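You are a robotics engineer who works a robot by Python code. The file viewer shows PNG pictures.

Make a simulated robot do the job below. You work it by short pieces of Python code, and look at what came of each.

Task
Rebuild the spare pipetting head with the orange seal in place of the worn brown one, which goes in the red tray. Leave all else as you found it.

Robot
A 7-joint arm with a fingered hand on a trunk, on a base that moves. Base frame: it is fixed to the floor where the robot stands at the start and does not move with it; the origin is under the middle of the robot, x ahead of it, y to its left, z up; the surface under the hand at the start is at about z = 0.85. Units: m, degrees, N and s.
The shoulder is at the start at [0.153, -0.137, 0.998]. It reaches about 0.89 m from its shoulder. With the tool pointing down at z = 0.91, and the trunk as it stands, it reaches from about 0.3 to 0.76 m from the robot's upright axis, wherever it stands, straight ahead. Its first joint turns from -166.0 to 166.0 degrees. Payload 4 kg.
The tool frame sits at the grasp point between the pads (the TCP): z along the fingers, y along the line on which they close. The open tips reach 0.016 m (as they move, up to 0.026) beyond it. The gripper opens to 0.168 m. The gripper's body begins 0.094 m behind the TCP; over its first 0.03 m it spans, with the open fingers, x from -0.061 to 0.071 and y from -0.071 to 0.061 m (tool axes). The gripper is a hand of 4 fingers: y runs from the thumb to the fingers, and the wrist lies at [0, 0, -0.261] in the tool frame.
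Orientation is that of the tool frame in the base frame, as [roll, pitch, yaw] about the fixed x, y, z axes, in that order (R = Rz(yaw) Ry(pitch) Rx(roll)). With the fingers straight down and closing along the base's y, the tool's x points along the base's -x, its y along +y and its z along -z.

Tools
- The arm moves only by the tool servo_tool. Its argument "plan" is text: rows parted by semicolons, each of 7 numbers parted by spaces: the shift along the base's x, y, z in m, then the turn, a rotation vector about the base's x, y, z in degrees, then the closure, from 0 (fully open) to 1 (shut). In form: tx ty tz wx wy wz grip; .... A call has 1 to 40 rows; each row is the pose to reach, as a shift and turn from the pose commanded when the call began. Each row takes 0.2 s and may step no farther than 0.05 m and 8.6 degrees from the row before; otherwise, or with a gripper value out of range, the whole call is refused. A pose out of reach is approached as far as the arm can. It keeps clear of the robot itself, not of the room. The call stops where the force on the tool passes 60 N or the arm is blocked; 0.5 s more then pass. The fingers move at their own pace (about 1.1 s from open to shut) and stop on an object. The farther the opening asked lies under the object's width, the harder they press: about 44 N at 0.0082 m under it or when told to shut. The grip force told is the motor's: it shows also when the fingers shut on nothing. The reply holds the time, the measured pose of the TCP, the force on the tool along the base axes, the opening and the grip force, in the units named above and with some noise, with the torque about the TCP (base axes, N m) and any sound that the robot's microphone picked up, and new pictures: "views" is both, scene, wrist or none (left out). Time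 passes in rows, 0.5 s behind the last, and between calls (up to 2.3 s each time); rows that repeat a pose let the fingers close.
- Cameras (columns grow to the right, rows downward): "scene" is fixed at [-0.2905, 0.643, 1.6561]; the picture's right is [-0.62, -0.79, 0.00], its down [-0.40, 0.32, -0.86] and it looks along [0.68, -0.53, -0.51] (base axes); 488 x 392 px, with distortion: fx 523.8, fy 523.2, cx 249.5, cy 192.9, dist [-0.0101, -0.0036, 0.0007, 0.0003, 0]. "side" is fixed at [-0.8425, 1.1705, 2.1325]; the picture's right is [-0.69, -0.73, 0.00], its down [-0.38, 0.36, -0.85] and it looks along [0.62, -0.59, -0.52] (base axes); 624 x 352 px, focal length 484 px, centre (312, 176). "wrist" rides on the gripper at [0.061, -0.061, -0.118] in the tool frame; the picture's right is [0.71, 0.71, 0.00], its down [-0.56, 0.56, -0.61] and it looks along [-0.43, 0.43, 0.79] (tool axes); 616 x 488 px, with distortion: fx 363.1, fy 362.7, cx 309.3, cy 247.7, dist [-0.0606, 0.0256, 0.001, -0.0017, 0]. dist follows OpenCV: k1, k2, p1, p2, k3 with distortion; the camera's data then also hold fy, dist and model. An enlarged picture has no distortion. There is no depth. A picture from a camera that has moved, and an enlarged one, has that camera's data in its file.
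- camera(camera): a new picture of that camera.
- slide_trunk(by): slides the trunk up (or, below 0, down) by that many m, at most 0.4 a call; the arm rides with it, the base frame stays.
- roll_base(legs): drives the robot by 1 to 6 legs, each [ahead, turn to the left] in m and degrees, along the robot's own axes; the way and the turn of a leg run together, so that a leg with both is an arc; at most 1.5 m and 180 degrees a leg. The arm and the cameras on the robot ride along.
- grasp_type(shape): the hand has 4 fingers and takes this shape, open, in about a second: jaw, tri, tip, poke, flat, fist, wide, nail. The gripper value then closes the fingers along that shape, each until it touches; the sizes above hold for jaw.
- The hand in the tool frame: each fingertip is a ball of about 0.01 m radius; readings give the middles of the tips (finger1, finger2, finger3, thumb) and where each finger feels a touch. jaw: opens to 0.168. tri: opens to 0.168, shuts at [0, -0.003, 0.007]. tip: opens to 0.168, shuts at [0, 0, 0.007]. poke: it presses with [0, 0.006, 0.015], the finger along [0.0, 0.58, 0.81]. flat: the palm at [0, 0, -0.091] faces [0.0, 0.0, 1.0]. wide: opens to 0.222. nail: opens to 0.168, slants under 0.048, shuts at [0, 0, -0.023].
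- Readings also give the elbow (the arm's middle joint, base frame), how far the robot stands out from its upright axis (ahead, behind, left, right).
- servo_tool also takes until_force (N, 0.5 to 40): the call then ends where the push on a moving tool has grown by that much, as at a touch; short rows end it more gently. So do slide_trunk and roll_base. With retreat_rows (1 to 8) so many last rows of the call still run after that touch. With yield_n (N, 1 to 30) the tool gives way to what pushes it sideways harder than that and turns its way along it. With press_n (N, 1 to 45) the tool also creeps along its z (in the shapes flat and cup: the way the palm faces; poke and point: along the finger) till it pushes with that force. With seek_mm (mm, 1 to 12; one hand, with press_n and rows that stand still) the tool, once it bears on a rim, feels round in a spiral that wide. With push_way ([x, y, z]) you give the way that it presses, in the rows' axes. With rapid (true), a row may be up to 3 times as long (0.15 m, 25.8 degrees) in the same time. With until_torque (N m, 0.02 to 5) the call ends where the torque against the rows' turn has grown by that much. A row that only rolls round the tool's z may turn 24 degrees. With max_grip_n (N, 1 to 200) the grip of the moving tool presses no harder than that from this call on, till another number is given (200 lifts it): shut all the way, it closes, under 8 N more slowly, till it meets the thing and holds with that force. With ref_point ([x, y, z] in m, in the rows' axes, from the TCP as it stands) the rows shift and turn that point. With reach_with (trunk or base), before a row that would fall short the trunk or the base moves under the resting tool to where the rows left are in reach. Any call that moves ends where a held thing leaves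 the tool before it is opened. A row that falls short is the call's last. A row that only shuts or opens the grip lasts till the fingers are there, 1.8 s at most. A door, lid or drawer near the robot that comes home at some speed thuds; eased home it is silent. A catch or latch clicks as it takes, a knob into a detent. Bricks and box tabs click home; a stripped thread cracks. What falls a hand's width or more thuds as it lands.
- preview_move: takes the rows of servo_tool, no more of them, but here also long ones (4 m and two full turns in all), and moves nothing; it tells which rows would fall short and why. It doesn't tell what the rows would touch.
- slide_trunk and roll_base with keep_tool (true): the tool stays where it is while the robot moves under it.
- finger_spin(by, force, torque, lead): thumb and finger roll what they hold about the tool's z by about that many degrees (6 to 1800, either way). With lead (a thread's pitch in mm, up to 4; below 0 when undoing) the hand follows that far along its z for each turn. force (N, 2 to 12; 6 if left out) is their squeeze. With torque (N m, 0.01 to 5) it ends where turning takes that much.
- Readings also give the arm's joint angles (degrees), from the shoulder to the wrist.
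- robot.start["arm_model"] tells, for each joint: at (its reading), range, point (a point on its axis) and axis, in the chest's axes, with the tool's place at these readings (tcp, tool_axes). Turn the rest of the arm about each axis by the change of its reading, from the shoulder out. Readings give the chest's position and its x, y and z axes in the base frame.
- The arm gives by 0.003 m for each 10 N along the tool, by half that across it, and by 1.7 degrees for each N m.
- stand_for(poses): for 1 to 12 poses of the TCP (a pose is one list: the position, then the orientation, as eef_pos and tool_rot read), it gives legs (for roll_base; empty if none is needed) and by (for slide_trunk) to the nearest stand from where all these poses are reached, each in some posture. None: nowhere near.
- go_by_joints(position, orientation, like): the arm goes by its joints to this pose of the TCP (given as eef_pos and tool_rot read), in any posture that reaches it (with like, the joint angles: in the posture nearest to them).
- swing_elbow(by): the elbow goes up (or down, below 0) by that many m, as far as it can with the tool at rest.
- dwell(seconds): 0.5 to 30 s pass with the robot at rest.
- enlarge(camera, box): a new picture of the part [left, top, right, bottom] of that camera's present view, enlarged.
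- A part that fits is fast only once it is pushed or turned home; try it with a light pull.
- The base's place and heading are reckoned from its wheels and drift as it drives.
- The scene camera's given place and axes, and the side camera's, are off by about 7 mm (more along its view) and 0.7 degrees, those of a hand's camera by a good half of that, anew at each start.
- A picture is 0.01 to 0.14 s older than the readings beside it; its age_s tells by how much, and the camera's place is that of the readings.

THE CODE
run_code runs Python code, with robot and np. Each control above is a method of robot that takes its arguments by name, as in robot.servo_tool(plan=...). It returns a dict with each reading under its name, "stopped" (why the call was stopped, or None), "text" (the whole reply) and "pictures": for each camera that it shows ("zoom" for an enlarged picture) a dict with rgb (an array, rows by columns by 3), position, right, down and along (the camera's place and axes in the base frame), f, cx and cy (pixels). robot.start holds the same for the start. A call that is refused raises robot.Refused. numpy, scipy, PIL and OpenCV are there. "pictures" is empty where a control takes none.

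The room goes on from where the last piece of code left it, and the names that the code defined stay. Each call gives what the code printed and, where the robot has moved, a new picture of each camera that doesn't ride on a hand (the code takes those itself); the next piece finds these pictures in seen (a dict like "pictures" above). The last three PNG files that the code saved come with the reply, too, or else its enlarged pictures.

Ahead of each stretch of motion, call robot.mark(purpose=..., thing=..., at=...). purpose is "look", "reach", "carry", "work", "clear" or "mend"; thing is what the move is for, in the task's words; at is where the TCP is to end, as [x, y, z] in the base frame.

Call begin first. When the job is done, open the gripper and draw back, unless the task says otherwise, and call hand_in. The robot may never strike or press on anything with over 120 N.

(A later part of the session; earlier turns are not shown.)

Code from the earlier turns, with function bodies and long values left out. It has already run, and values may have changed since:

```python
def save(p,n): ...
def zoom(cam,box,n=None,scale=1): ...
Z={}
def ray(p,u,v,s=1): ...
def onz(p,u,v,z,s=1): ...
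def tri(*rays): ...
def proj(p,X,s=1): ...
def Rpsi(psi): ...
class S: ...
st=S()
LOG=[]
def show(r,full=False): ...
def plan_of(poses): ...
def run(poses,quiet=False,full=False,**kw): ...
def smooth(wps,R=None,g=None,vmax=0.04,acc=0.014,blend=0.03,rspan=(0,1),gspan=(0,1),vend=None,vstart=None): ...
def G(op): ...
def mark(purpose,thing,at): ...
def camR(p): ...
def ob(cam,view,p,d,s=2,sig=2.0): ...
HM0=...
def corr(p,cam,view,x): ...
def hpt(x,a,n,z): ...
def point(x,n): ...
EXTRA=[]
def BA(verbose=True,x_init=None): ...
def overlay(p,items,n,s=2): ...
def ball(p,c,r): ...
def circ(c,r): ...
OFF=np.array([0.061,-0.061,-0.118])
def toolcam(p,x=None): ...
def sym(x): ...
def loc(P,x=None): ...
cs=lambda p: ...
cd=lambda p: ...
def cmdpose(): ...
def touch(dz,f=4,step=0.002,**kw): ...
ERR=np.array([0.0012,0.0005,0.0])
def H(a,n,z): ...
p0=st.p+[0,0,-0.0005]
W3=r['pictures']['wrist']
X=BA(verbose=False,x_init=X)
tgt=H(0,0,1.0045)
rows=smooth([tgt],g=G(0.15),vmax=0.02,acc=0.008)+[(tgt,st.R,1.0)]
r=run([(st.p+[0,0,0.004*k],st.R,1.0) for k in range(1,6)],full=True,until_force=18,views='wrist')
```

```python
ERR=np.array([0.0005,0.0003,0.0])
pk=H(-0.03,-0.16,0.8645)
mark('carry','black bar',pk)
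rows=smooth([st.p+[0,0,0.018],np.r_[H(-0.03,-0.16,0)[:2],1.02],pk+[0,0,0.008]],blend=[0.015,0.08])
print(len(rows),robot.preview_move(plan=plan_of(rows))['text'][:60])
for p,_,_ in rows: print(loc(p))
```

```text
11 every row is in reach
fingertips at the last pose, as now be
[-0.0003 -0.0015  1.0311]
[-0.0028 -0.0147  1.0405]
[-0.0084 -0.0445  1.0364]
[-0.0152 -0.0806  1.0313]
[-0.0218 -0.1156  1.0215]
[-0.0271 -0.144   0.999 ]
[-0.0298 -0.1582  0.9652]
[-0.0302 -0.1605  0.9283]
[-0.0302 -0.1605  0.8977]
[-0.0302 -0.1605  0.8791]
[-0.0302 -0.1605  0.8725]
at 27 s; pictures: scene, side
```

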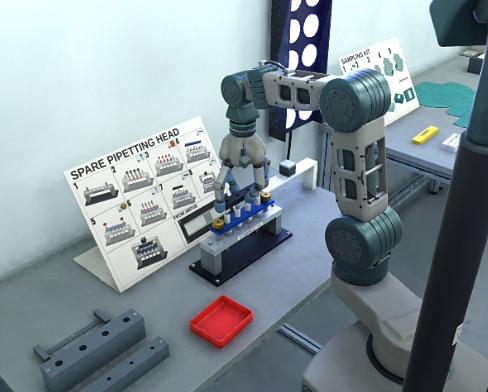

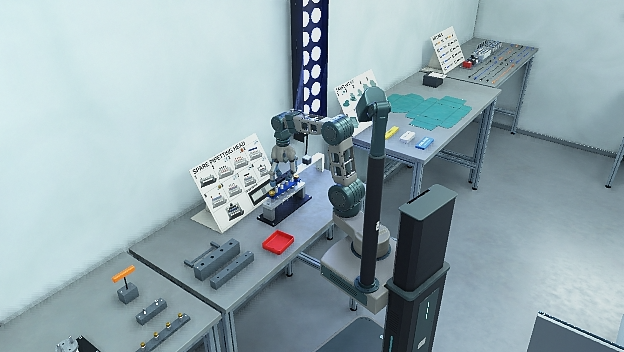

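```python
def show(r,full=False):
    LOG.append(r)
    if full: print(r['text']); return
    keys=['clock','eef_pos','tool_rot','contact_force','ft_torque','opening','grasp_force','fingertips','touch','heard']
    print('cmd',st.p,'|',' '.join(f"{k}={r.get(k)}" for k in keys if k in r))
    known=set(robot.start.keys())|set(keys)
    extra=[l for l in r['text'].split('\n') if l.split(':')[0] not in known and not l.startswith('joints allow')]
    if extra: print('   ',' | '.join(extra))
r=run(rows)
r=touch(-0.014,f=3,step=0.002,views='wrist')
save(r['pictures']['wrist'],'a.png')
Z['s7']=zoom('scene',[195,175,290,255],'b.png',2)
zoom('scene',[245,215,345,295],'c.png',2);
```

```text
cmd [ 0.4073 -0.0459  0.8725] | clock=29.4 eef_pos=[0.4072, -0.0467, 0.872] tool_rot=[-179.9, 0.0, 100.1] contact_force=[-0.1, 0.2, -1.8] ft_torque=[0.01, 0.04, -0.02] opening=0.0557 grasp_force=16.3 fingertips=[[0.074, 0.0004, 0.0068], [-0.0002, 0.0201, 0.0064], [-0.0725, -0.0001, 0.0061], [-0.0002, -0.0171, 0.0065]] touch=[[0.0671, 0.0001, 0.0067], [-0.0002, 0.0136, 0.0061], [-0.066, -0.0002, 0.0061], [0.0009, -0.0098, 0.0056]]
cmd shift [ 0.      0.     -0.0048]
cmd [ 0.4073 -0.0459  0.8677] | clock=30.8 eef_pos=[0.4074, -0.0448, 0.867] tool_rot=[-179.9, -0.1, 100.1] contact_force=[-0.2, -0.1, 1.3] ft_torque=[0.03, 0.0, -0.01] opening=0.0555 grasp_force=16.1 fingertips=[[0.074, 0.0004, 0.0068], [-0.0002, 0.0201, 0.0064], [-0.0725, -0.0001, 0.0061], [-0.0002, -0.0171, 0.0065]] touch=[[0.0666, 0.0005, 0.0069], [-0.0004, 0.0134, 0.0063], [-0.067, -0.0009, 0.0065], [-0.0005, -0.0111, 0.0064]]
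    stopped in row 4: the force on the tool changed by as much as was asked; the commanded pose now lies on the row's line, as far along as the tool got
at 31 s; pictures: scene, side, a.png, b.png, c.png
```

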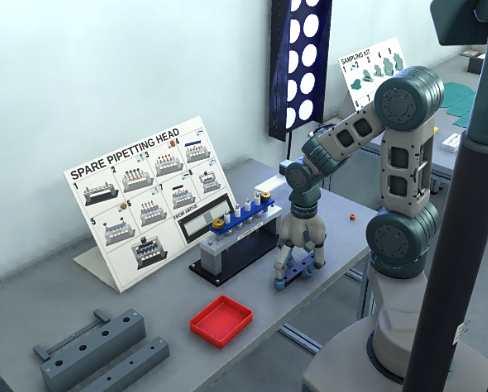

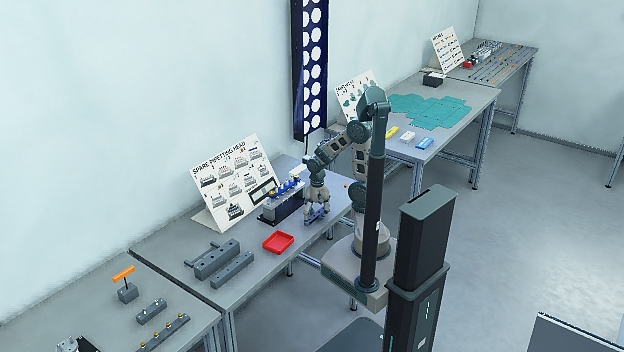

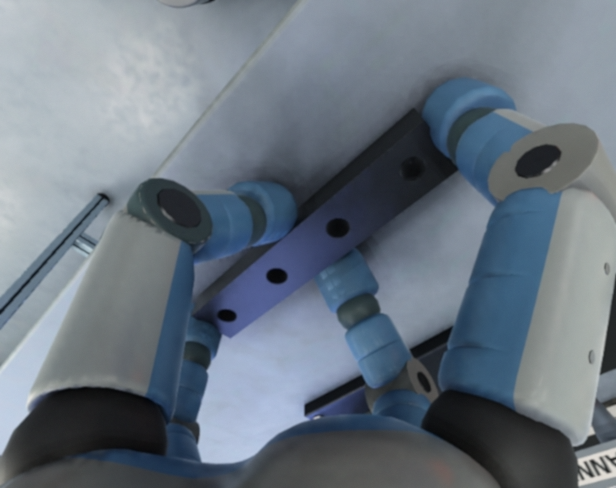

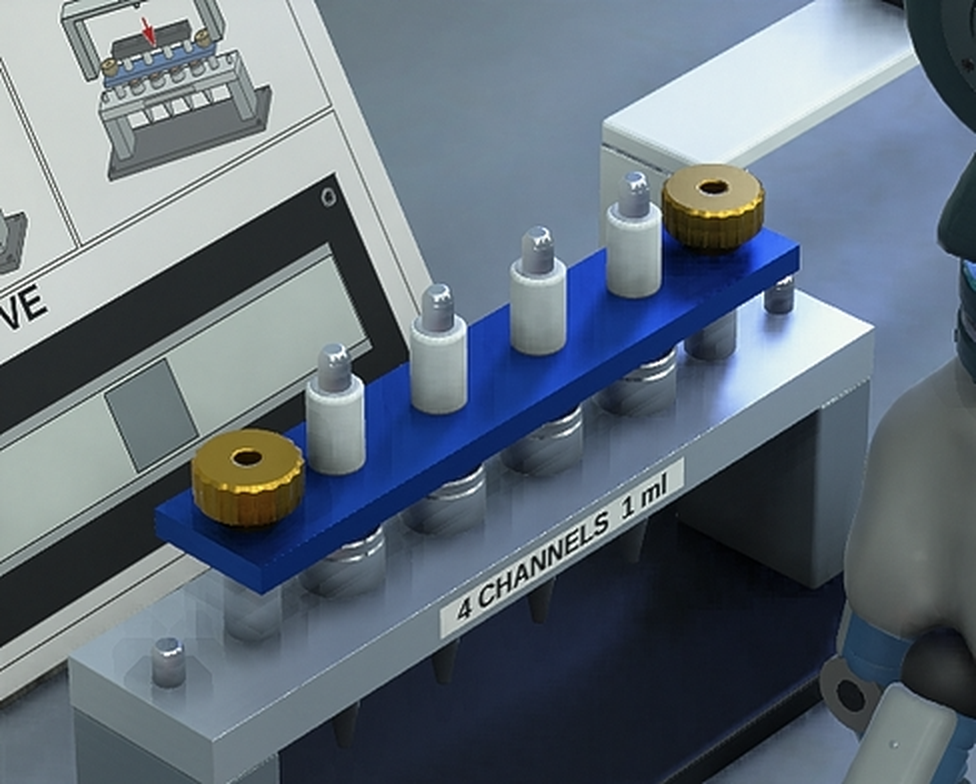

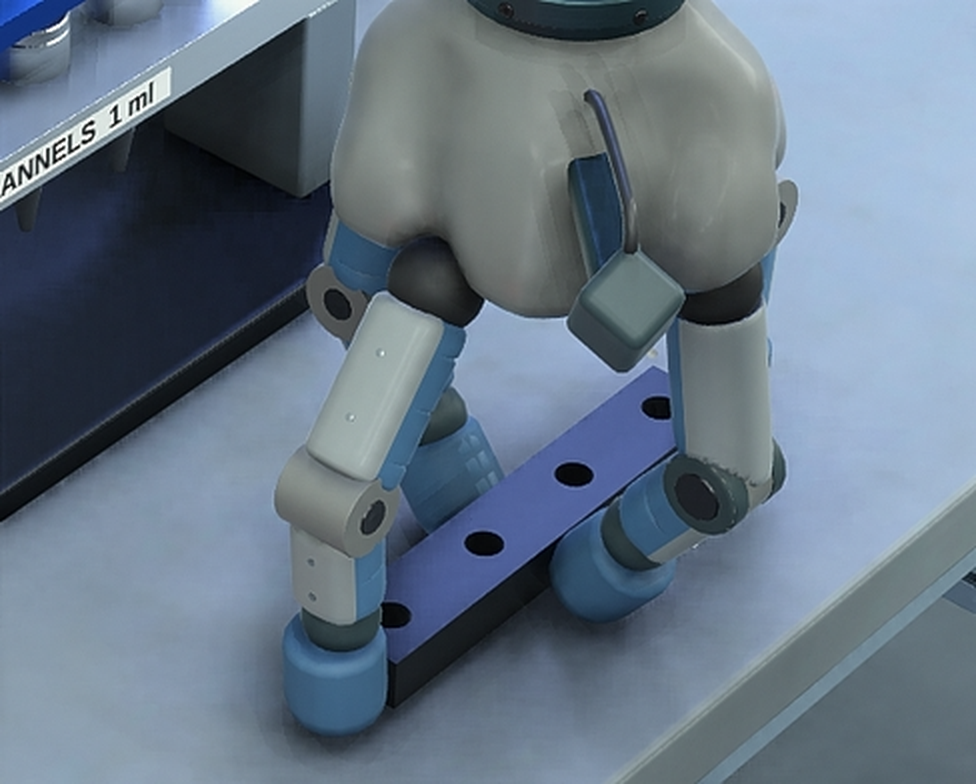

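```python
P_BARPARK=st.p.copy()
mark('clear','black bar',st.p+[0,0,0.05])
p0=st.p+[0,0,0.0004]
r=run([(p0,st.R,G(0.152))])
mark('reach','left plunger',H(0.054,0,0.988))
rows=smooth([np.r_[p0[:2],1.07],H(0.054,0,1.05)],blend=0.07)
for p,_,_ in rows: print(loc(p))
```

```text
cmd [ 0.4073 -0.0459  0.8681] | clock=33.2 eef_pos=[0.4071, -0.0449, 0.8674] tool_rot=[-179.9, 0.0, 100.1] contact_force=[0.9, 0.5, 0.1] ft_torque=[-0.01, 0.02, 0.0] opening=0.1532 grasp_force=0.0 fingertips=[[0.0857, -0.0002, 0.0067], [0.0004, 0.0847, 0.006], [-0.0849, -0.0002, 0.0077], [-0.0001, -0.086, 0.0063]]
[-0.0302 -0.1605  0.8753]
[-0.0302 -0.1605  0.8956]
[-0.0302 -0.1605  0.9289]
[-0.0302 -0.1605  0.9676]
[-0.0301 -0.1603  1.0063]
[-0.0251 -0.1509  1.0429]
[-0.0101 -0.1222  1.0619]
[ 0.0078 -0.0881  1.0609]
[ 0.0257 -0.0541  1.0567]
[ 0.0411 -0.0248  1.053 ]
[ 0.0505 -0.0069  1.0508]
[ 0.0538 -0.0005  1.05  ]
at 33 s; pictures: scene, side
```

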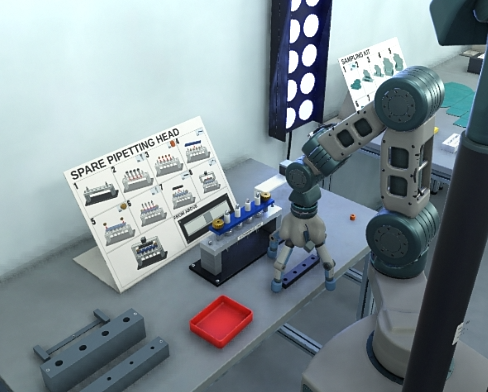

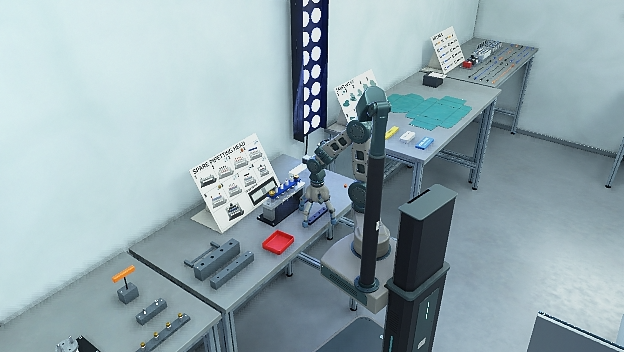

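```python
r=run(rows)
r=robot.grasp_type(shape='tip'); st.g=0; show(r)
W4=robot.camera(camera='wrist')['pictures']['wrist']; save(W4,'a.png'); print(loc(W4['position']-st.R@OFF),loc(st.p))
Z['w6']=zoom('wrist',[130,40,450,340],'b.png',2)
zoom('scene',[170,110,320,280],'c.png',2);
```

```text
cmd [0.5502 0.0647 1.05  ] | clock=36.1 eef_pos=[0.5513, 0.0634, 1.0496] tool_rot=[-179.9, 0.0, 100.1] contact_force=[0.2, -1.1, 0.5] ft_torque=[0.01, 0.01, -0.03] opening=0.1527 grasp_force=0.1 fingertips=[[0.0857, -0.0002, 0.0067], [0.0004, 0.0847, 0.006], [-0.0849, -0.0002, 0.0077], [-0.0001, -0.086, 0.0063]]
cmd [0.5502 0.0647 1.05  ] | clock=37.0 eef_pos=[0.5512, 0.0634, 1.0495] tool_rot=[-179.9, 0.0, 100.1] contact_force=[-0.3, 0.4, 0.7] ft_torque=[0.02, -0.01, 0.02] opening=0.1671 grasp_force=0.0 fingertips=[[0.1208, 0.0006, -0.0102], [0.0001, 0.0931, 0.0055], [-0.1218, 0.0004, -0.0106], [0.0, -0.093, 0.0072]]
[0.0528 0.0003 1.0505] [ 0.0538 -0.0005  1.05  ]
at 37 s; pictures: scene, side, a.png, b.png, c.png
```

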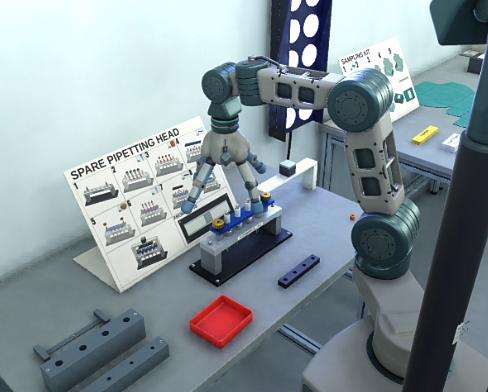

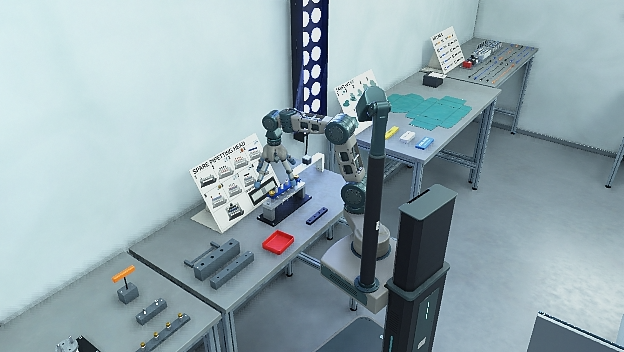

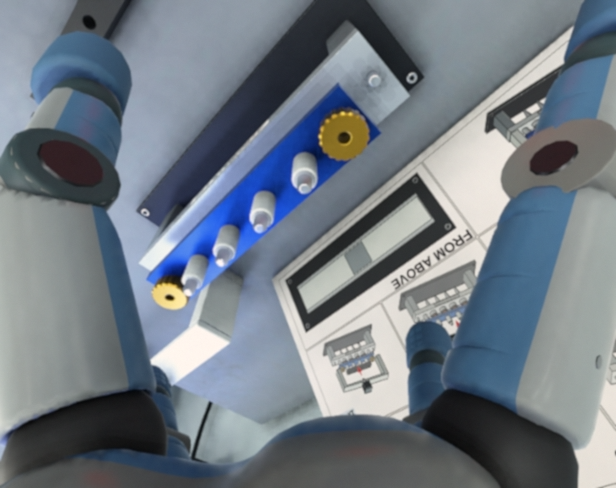

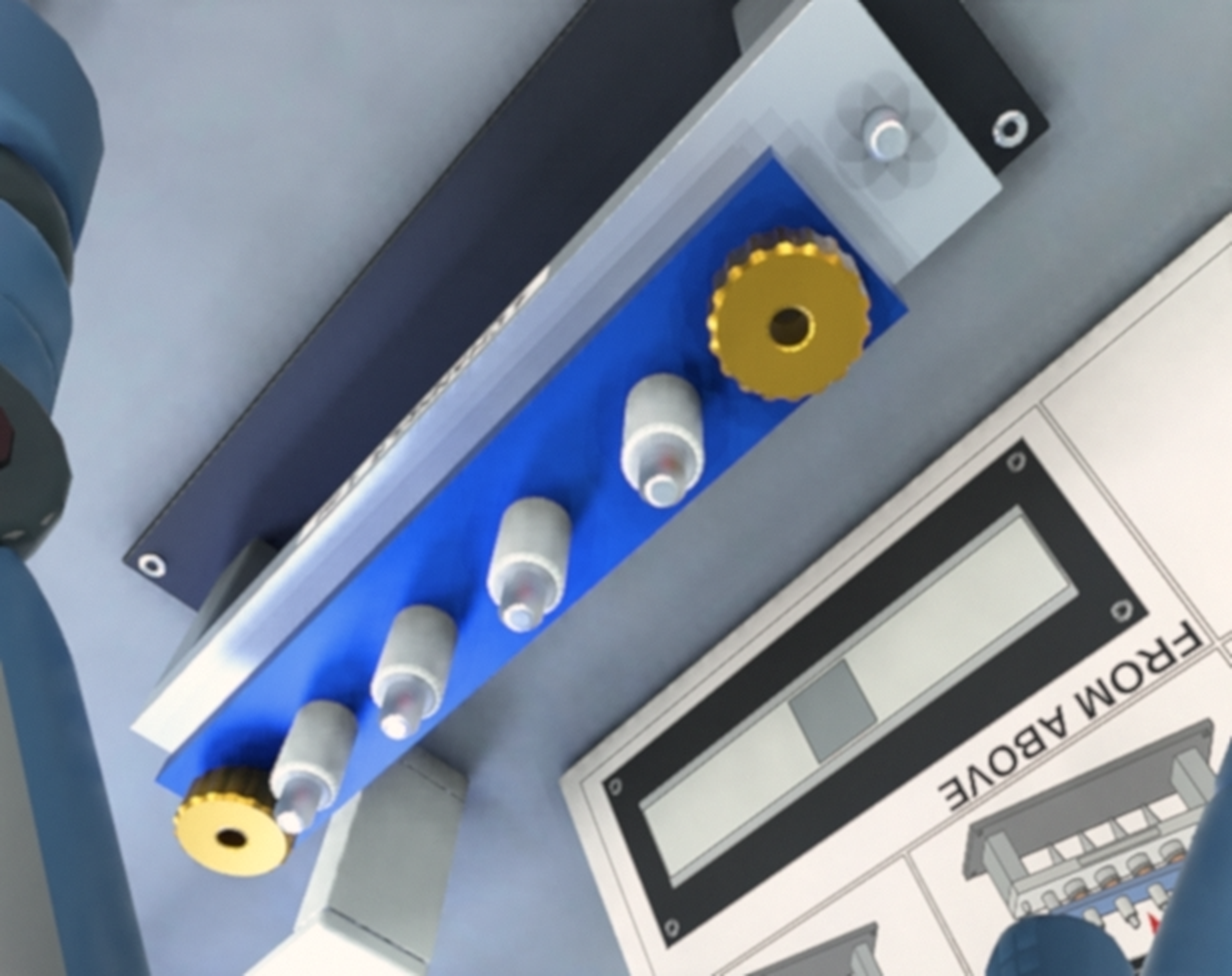

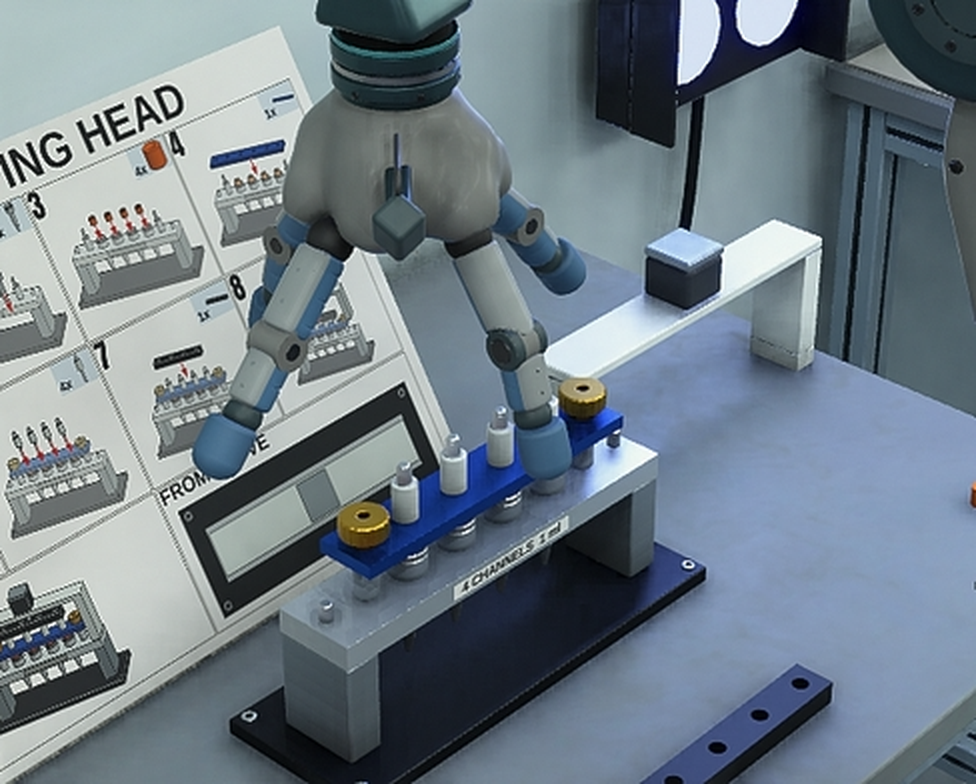

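```python
HM0.update({'pinA':(0.054,0,1.0),'pinB':(0.018,0,1.0),'dow':(0.112,0,0.944)})
ob('wrist',4,Z['w6'],{'scr--':(152,565,1),'scr++':(1010,129,1),'deck--':(131,728),'deck++':(1002,187),'blue--':(155,780,3),'blue++':(909,311),'blue+-':(772,155,3),'nut+0':(791,327,1),'nut-0':(232,838,1),'cardBR':(559,777),'cs_rb':(615,787,1),'cs_rt':(672,928,1),'cs_lb':(1017,461,1),'cs_lt':(1122,610,1),'pinA+0':(662,490,1.5),'pinB+0':(521,617,1.5),'pinB-0':(397,726,1.5),'pinA-0':(291,821,1.5),'dow+0':(886,141,1.5),'base++':(1049,126)})
ob('scene',None,Z['s7'],{'pinA+0':(334,349,1.5),'pinB+0':(437,289,1.5),'pinB-0':(537,231,1.5),'pinA-0':(634,177,1.5),'dow+0':(168,643,1.5),'nut+0':(247,457,1),'nut-0':(713,186,1)})
EXTRA.append(lambda x:(x['m_foot'][2]-0.8495)/0.001)
X=BA(verbose=False,x_init=X)
for k in ['wrist','scene','head','m_pinA','m_pinB','m_dow','m_nut','m_blue','m_deck','m_foot',('v',4)]: print(k,X[k])
print('view tcp',loc(Z['w6']['position']-st.R@OFF+X[('v',4)][:3]),'cmd',loc(st.p))
PSI=-90+X['head'][2]; RH=Rpsi(PSI); RP=Rpsi(PSI+20)
mark('reach','left plunger',H(0.054,0,0.989))
rows=smooth([H(0.054,0,1.02)],R=RP,g=G(0.034),gspan=(0,0.3))
rows+=smooth([H(0.054,0,1.02)+[0,0,1e-4]],R=RP)[:0]
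print(len(rows))
```

```text
wrist [ 0.0024 -0.0049 -0.0029  0.3813  0.1262 -0.0829]
scene [-0.0045 -0.0042 -0.0094 -0.2253 -0.3305 -0.4893]
head [ 0.5601  0.0118 10.0523]
m_pinA [ 0.0539 -0.      0.9992]
m_pinB [0.018  0.     0.9993]
m_dow [0.1115 0.     0.9434]
m_nut [ 0.0841 -0.      0.9831]
m_blue [0.0976 0.0178 0.9673]
m_deck [0.1218 0.0246 0.9332]
m_foot [0.1393 0.0495 0.8493]
('v', 4) [ 0.0005 -0.0001  0.0004  0.0513 -0.029  -0.0176]
view tcp [0.0527 0.0008 1.0509] cmd [ 0.0538 -0.0005  1.05  ]
4
at 37 s; pictures: none, as the robot has not moved
```

```python
def smooth2(wps,n_min=0,**kw):
    rows=smooth(wps,**kw); return rows
ERR=np.array([0.0005,0.0,0.0])
tgt=H(0.054,0,0.990)
rows=smooth([tgt],R=RP,g=G(0.032),rspan=(0,0.5),gspan=(0,0.05),vmax=0.012,acc=0.008)
print(len(rows))
r=run(rows,views='wrist')
def tcpof(p): return p['position']-st.R@OFF
W=r['pictures']['wrist']; print(loc(tcpof(W)),loc(st.p)); save(W,'a.png')
Z['w7']=zoom('wrist',[200,120,420,300],'b.png',2)
zoom('scene',[190,170,290,250],'c.png',2);
```

```text
7
cmd [0.5502 0.0649 0.99  ] | clock=39.0 eef_pos=[0.5503, 0.066, 0.9917] tool_rot=[-179.9, -0.1, 120.2] contact_force=[0.3, -0.2, -0.1] ft_torque=[0.02, 0.01, -0.02] opening=0.037 grasp_force=0.0 fingertips=[[0.124, -0.0005, -0.0138], [0.0006, 0.0314, 0.0071], [-0.124, -0.0001, -0.0121], [-0.0003, -0.0278, 0.0066]]
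[0.0541 0.0005 0.9914] [ 0.0541 -0.0005  0.99  ]
at 39 s; pictures: scene, side, a.png, b.png, c.png
```

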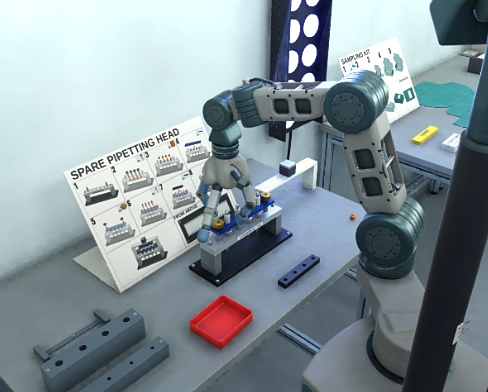

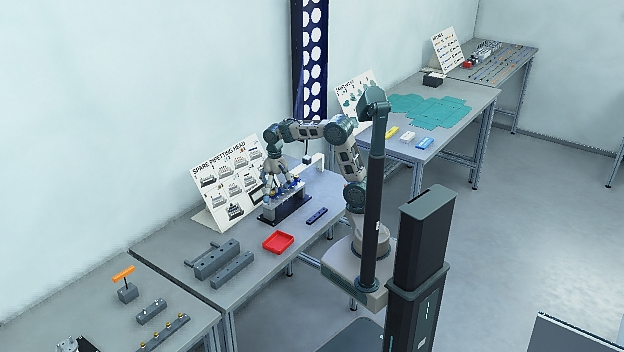

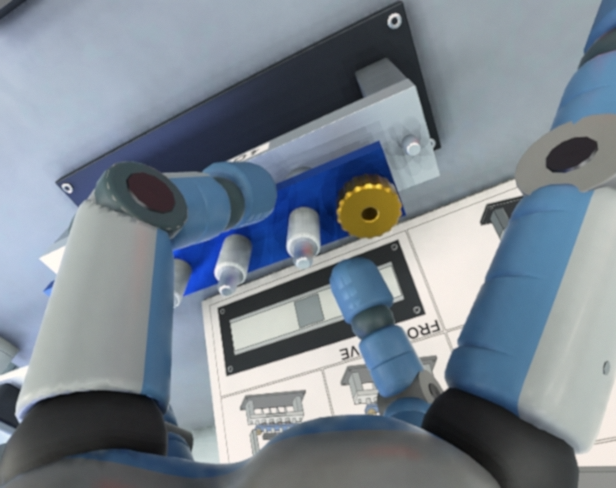

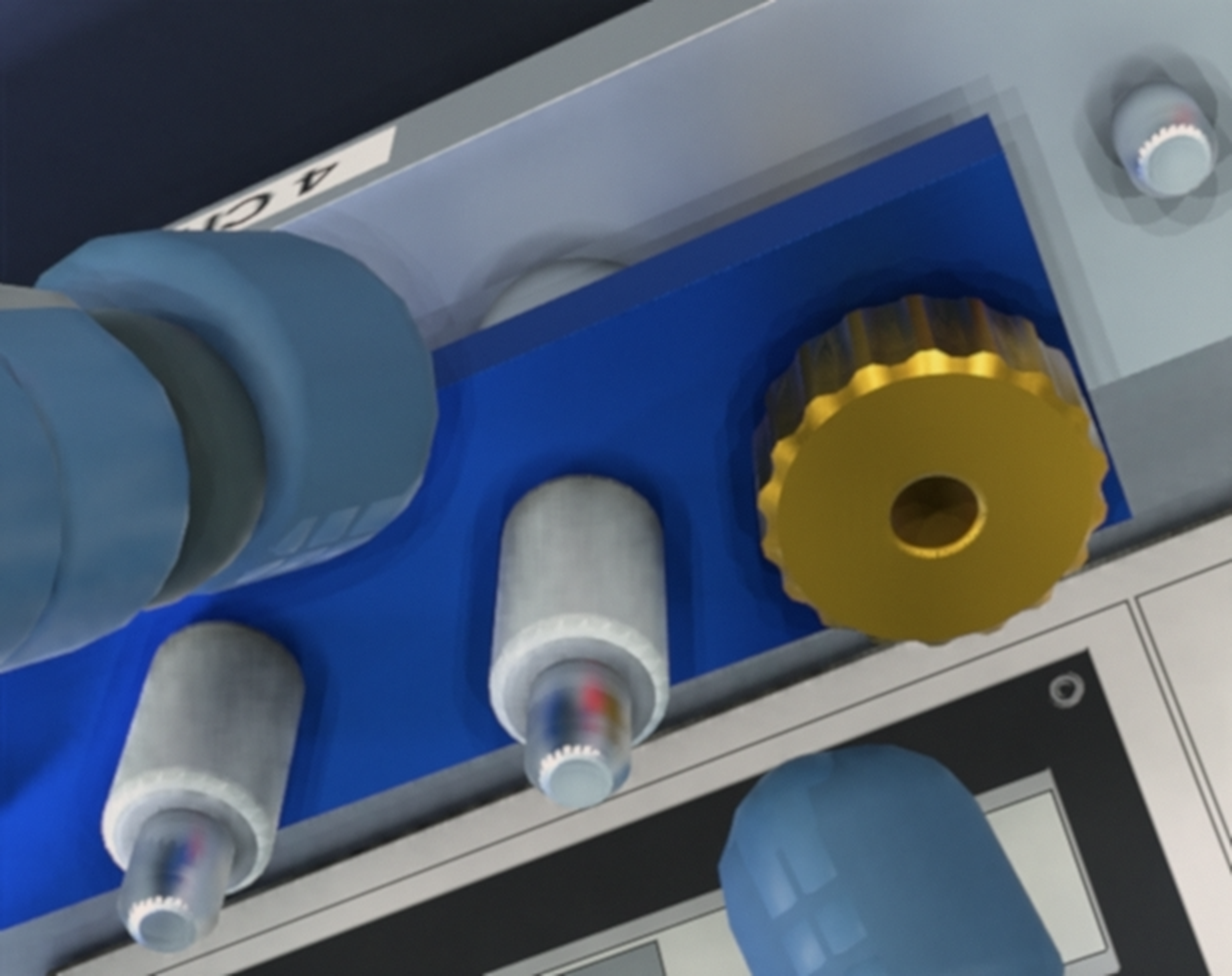

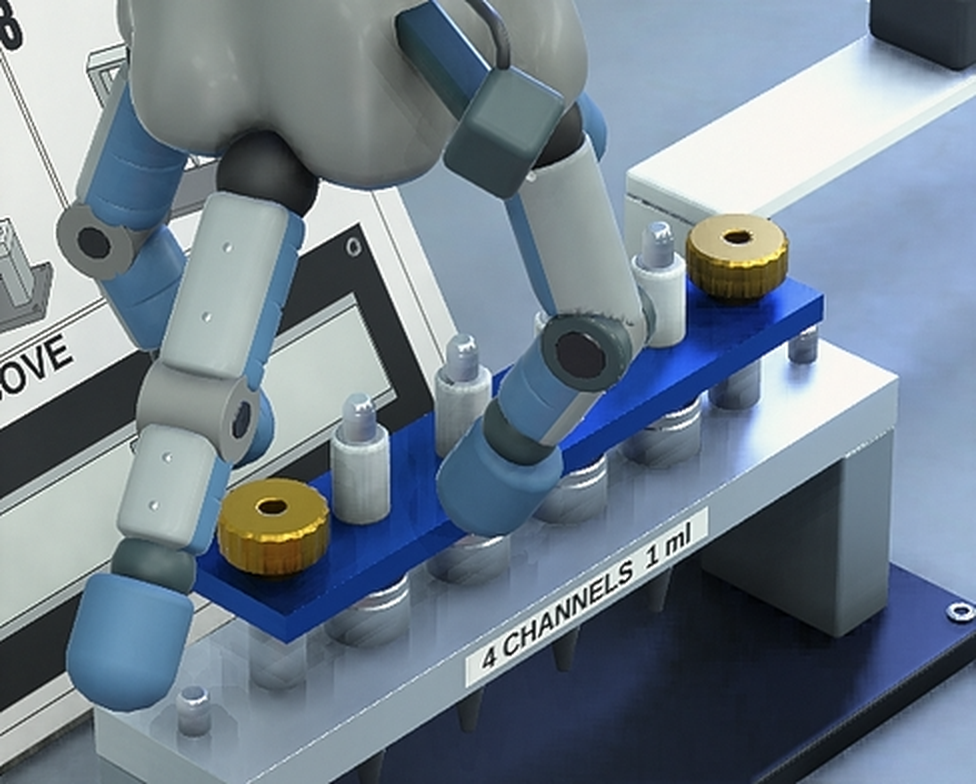

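```python
ob('wrist',5,Z['w7'],{'pinA+0':(578,782,2),'pinB+0':(163,930,2),'nut+0':(938,515,2),'dow+0':(1176,165,2),'blue+-':(1002,152,3),'blueb+-':(990,114,3),'blue++':(1131,518,3),'cs_lb':(1067,689,2)})
Z['w7b']=zoom('wrist',[20,0,460,400])
X=BA(verbose=False,x_init=X)
for k in ['wrist','head','m_pinA','m_nut',('v',5)]: print(k,X[k])
t=tcpof(Z['w7'])+X[('v',5)][:3]; print('tcp',loc(t))
q=toolcam(Z['w7']); print('pin in tool',onz(q,578,782,t[2]-X['m_pinA'][2],2))
tgt=st.p+[0,0,-0.0015]
r=run([(tgt,st.R,1.0)]*1+[(tgt,st.R,1.0)],views='wrist',max_grip_n=14)
Z['g1']=zoom('wrist',[200,120,420,300],'b.png',2); print(loc(tcpof(Z['g1'])))
zoom('scene',[190,170,290,250],'c.png',2);
```

```text
wrist [ 0.0024 -0.005  -0.003   0.3745  0.1341 -0.0734]
head [ 0.5601  0.0119 10.0681]
m_pinA [ 0.0539 -0.      0.9994]
m_nut [0.0841 0.     0.9832]
('v', 5) [-0.0001 -0.0004 -0.0003  0.0132 -0.0155 -0.037 ]
tcp [0.0536 0.0003 0.9911]
pin in tool [ 0.0003  0.0001 -0.0083]
cmd [0.5502 0.0649 0.9885] | clock=39.9 eef_pos=[0.5494, 0.0657, 0.9887] tool_rot=[-179.9, -0.1, 120.2] contact_force=[0.2, 1.0, 0.9] ft_torque=[-0.03, -0.02, 0.02] opening=0.0165 grasp_force=0.1 fingertips=[[0.124, -0.0005, -0.0138], [0.0003, 0.0199, 0.0065], [-0.124, -0.0001, -0.0121], [0.001, -0.0153, 0.0071]] touch=[None, None, None, [-0.0012, -0.0061, 0.0076]]
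[ 0.0535 -0.0002  0.9889]
at 40 s; pictures: scene, side, b.png, c.png
```

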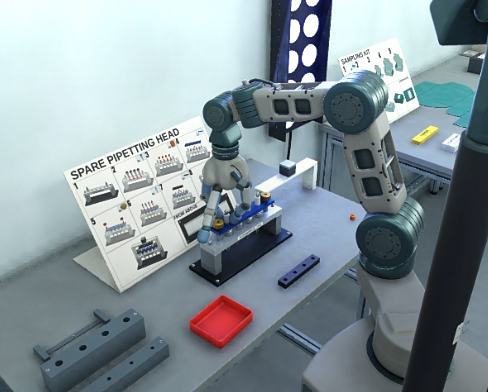

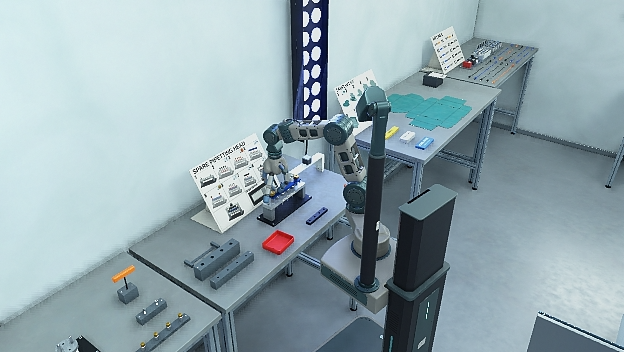

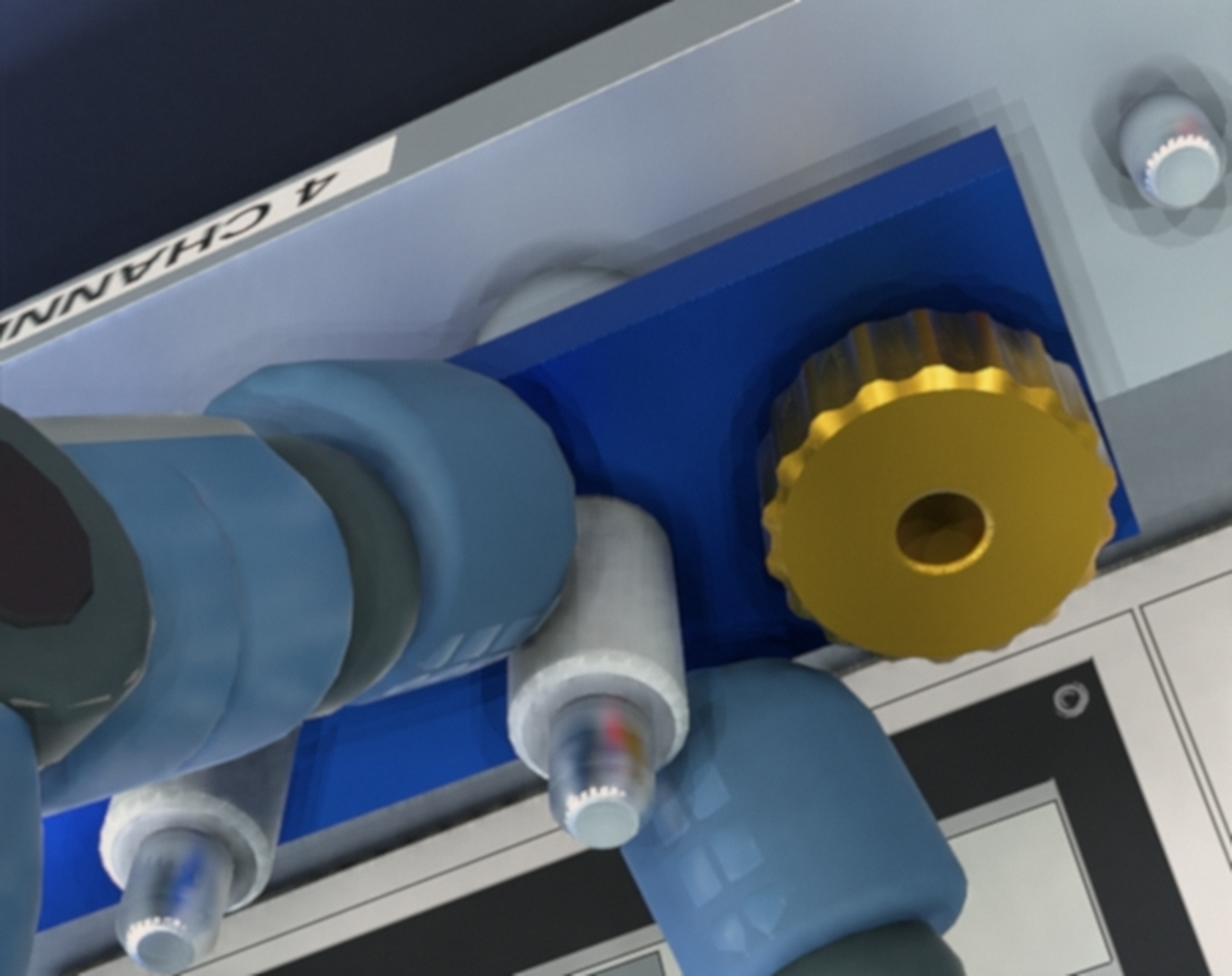

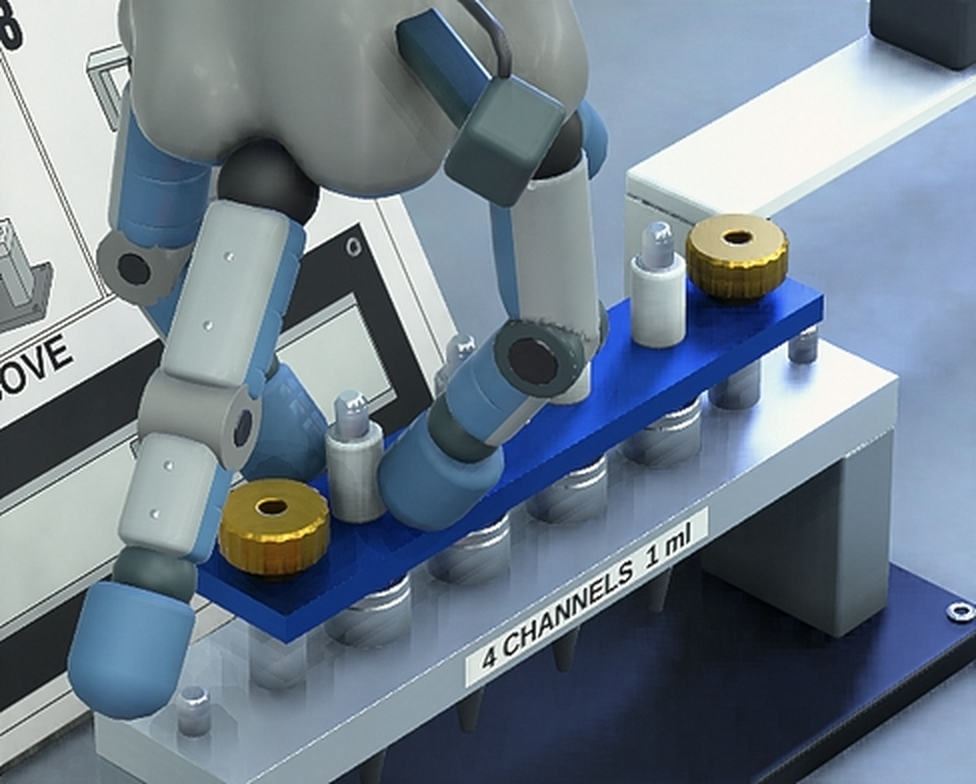

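```python
Z['g1']=zoom('wrist',[200,120,420,300],'b.png',2); print(loc(tcpof(Z['g1'])))
zoom('scene',[190,170,290,250],'c.png',2);
```

```text
[ 0.0535 -0.0002  0.9889]
at 40 s; pictures: b.png, c.png
```

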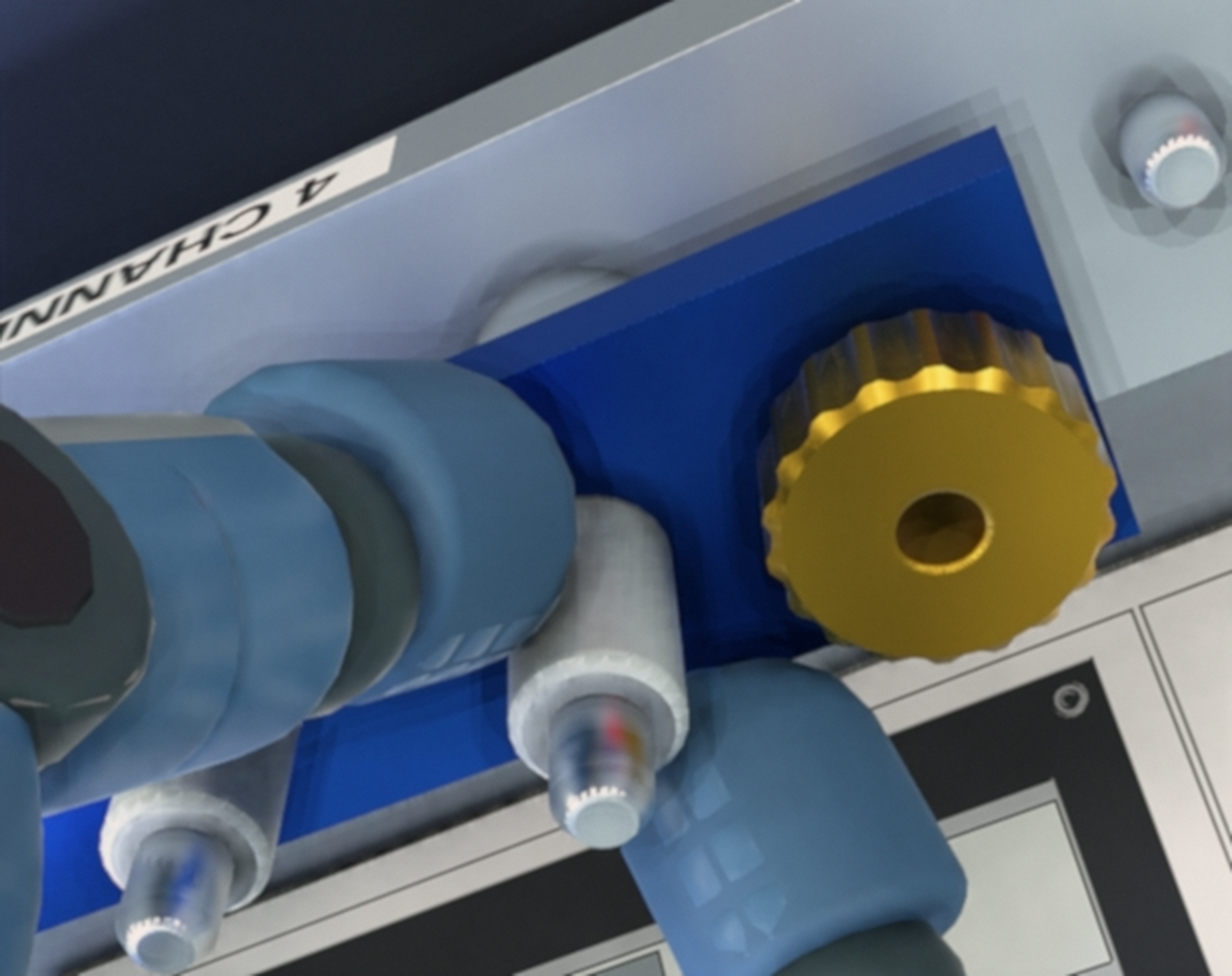

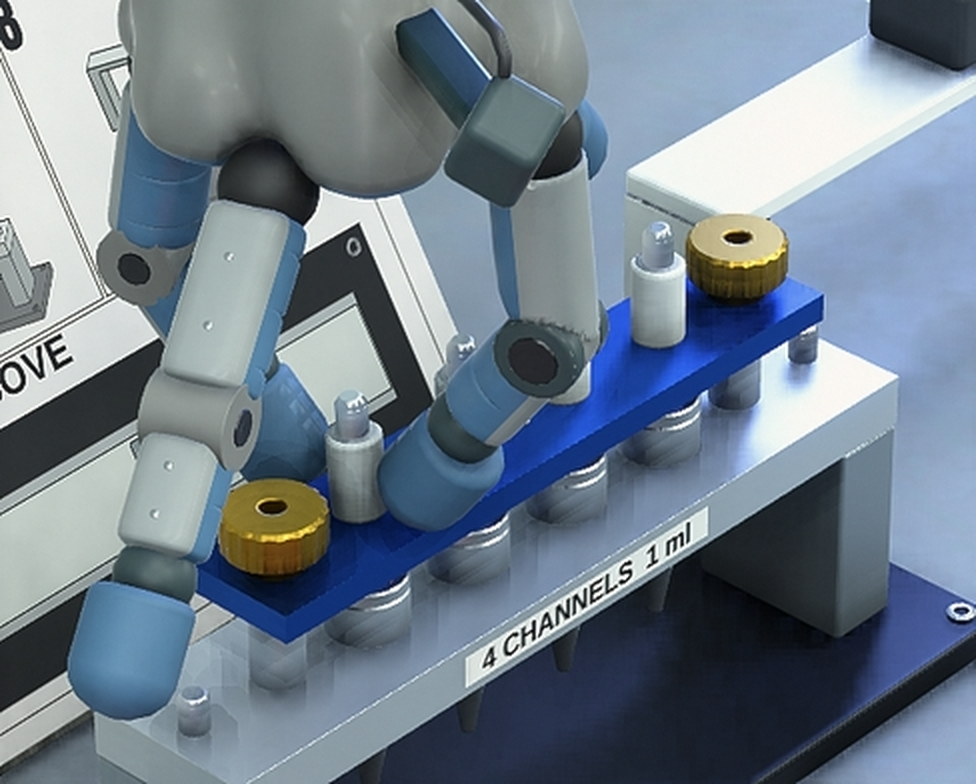

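```python
r=run([(st.p,st.R,1.0)])
Z['g1']=zoom('wrist',[200,120,420,300],'a.png',2); print(loc(tcpof(Z['g1'])))
P_PL={1:st.p.copy()}
if r['grasp_force']>8:
    mark('carry','left plunger',st.p+[0,0,0.045])
    r=run([(st.p+[0,0,0.005*k],st.R,1.0) for k in range(1,10)],until_force=10)
    Z['g1u']=zoom('wrist',[200,120,420,300],'b.png',2); print(loc(tcpof(Z['g1u'])))
    Z['s8']=zoom('scene',[190,160,290,240],'c.png',2)
```

```text
cmd [0.5502 0.0649 0.9885] | clock=40.8 eef_pos=[0.5493, 0.0645, 0.9884] tool_rot=[-179.8, -0.1, 120.2] contact_force=[-2.2, -0.6, 0.2] ft_torque=[-0.02, 0.05, 0.01] opening=0.01 grasp_force=13.5 fingertips=[[0.1161, 0.0007, -0.0064], [-0.0007, 0.0151, 0.0061], [-0.1158, -0.0004, -0.0055], [0.0005, -0.0117, 0.0058]] touch=[None, [0.001, 0.0094, 0.0063], None, [0.0012, -0.005, 0.007]]
    mean force: [-1.03, -0.7, 0.16]
[ 0.0534 -0.0003  0.9885]
cmd [0.5502 0.0649 1.0335] | clock=43.2 eef_pos=[0.5507, 0.0657, 1.0322] tool_rot=[-179.9, -0.1, 120.2] contact_force=[-0.3, -0.2, -0.3] ft_torque=[0.0, 0.01, 0.0] opening=0.0098 grasp_force=14.5 fingertips=[[0.0964, -0.0003, 0.0049], [-0.0007, 0.0151, 0.0061], [-0.0975, -0.0002, 0.0055], [0.0005, -0.0117, 0.0058]] touch=[None, [0.0011, 0.0092, 0.0057], None, [0.0008, -0.0058, 0.0071]]
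[0.0545 0.0009 1.0344]
at 43 s; pictures: scene, side, a.png, b.png, c.png
```

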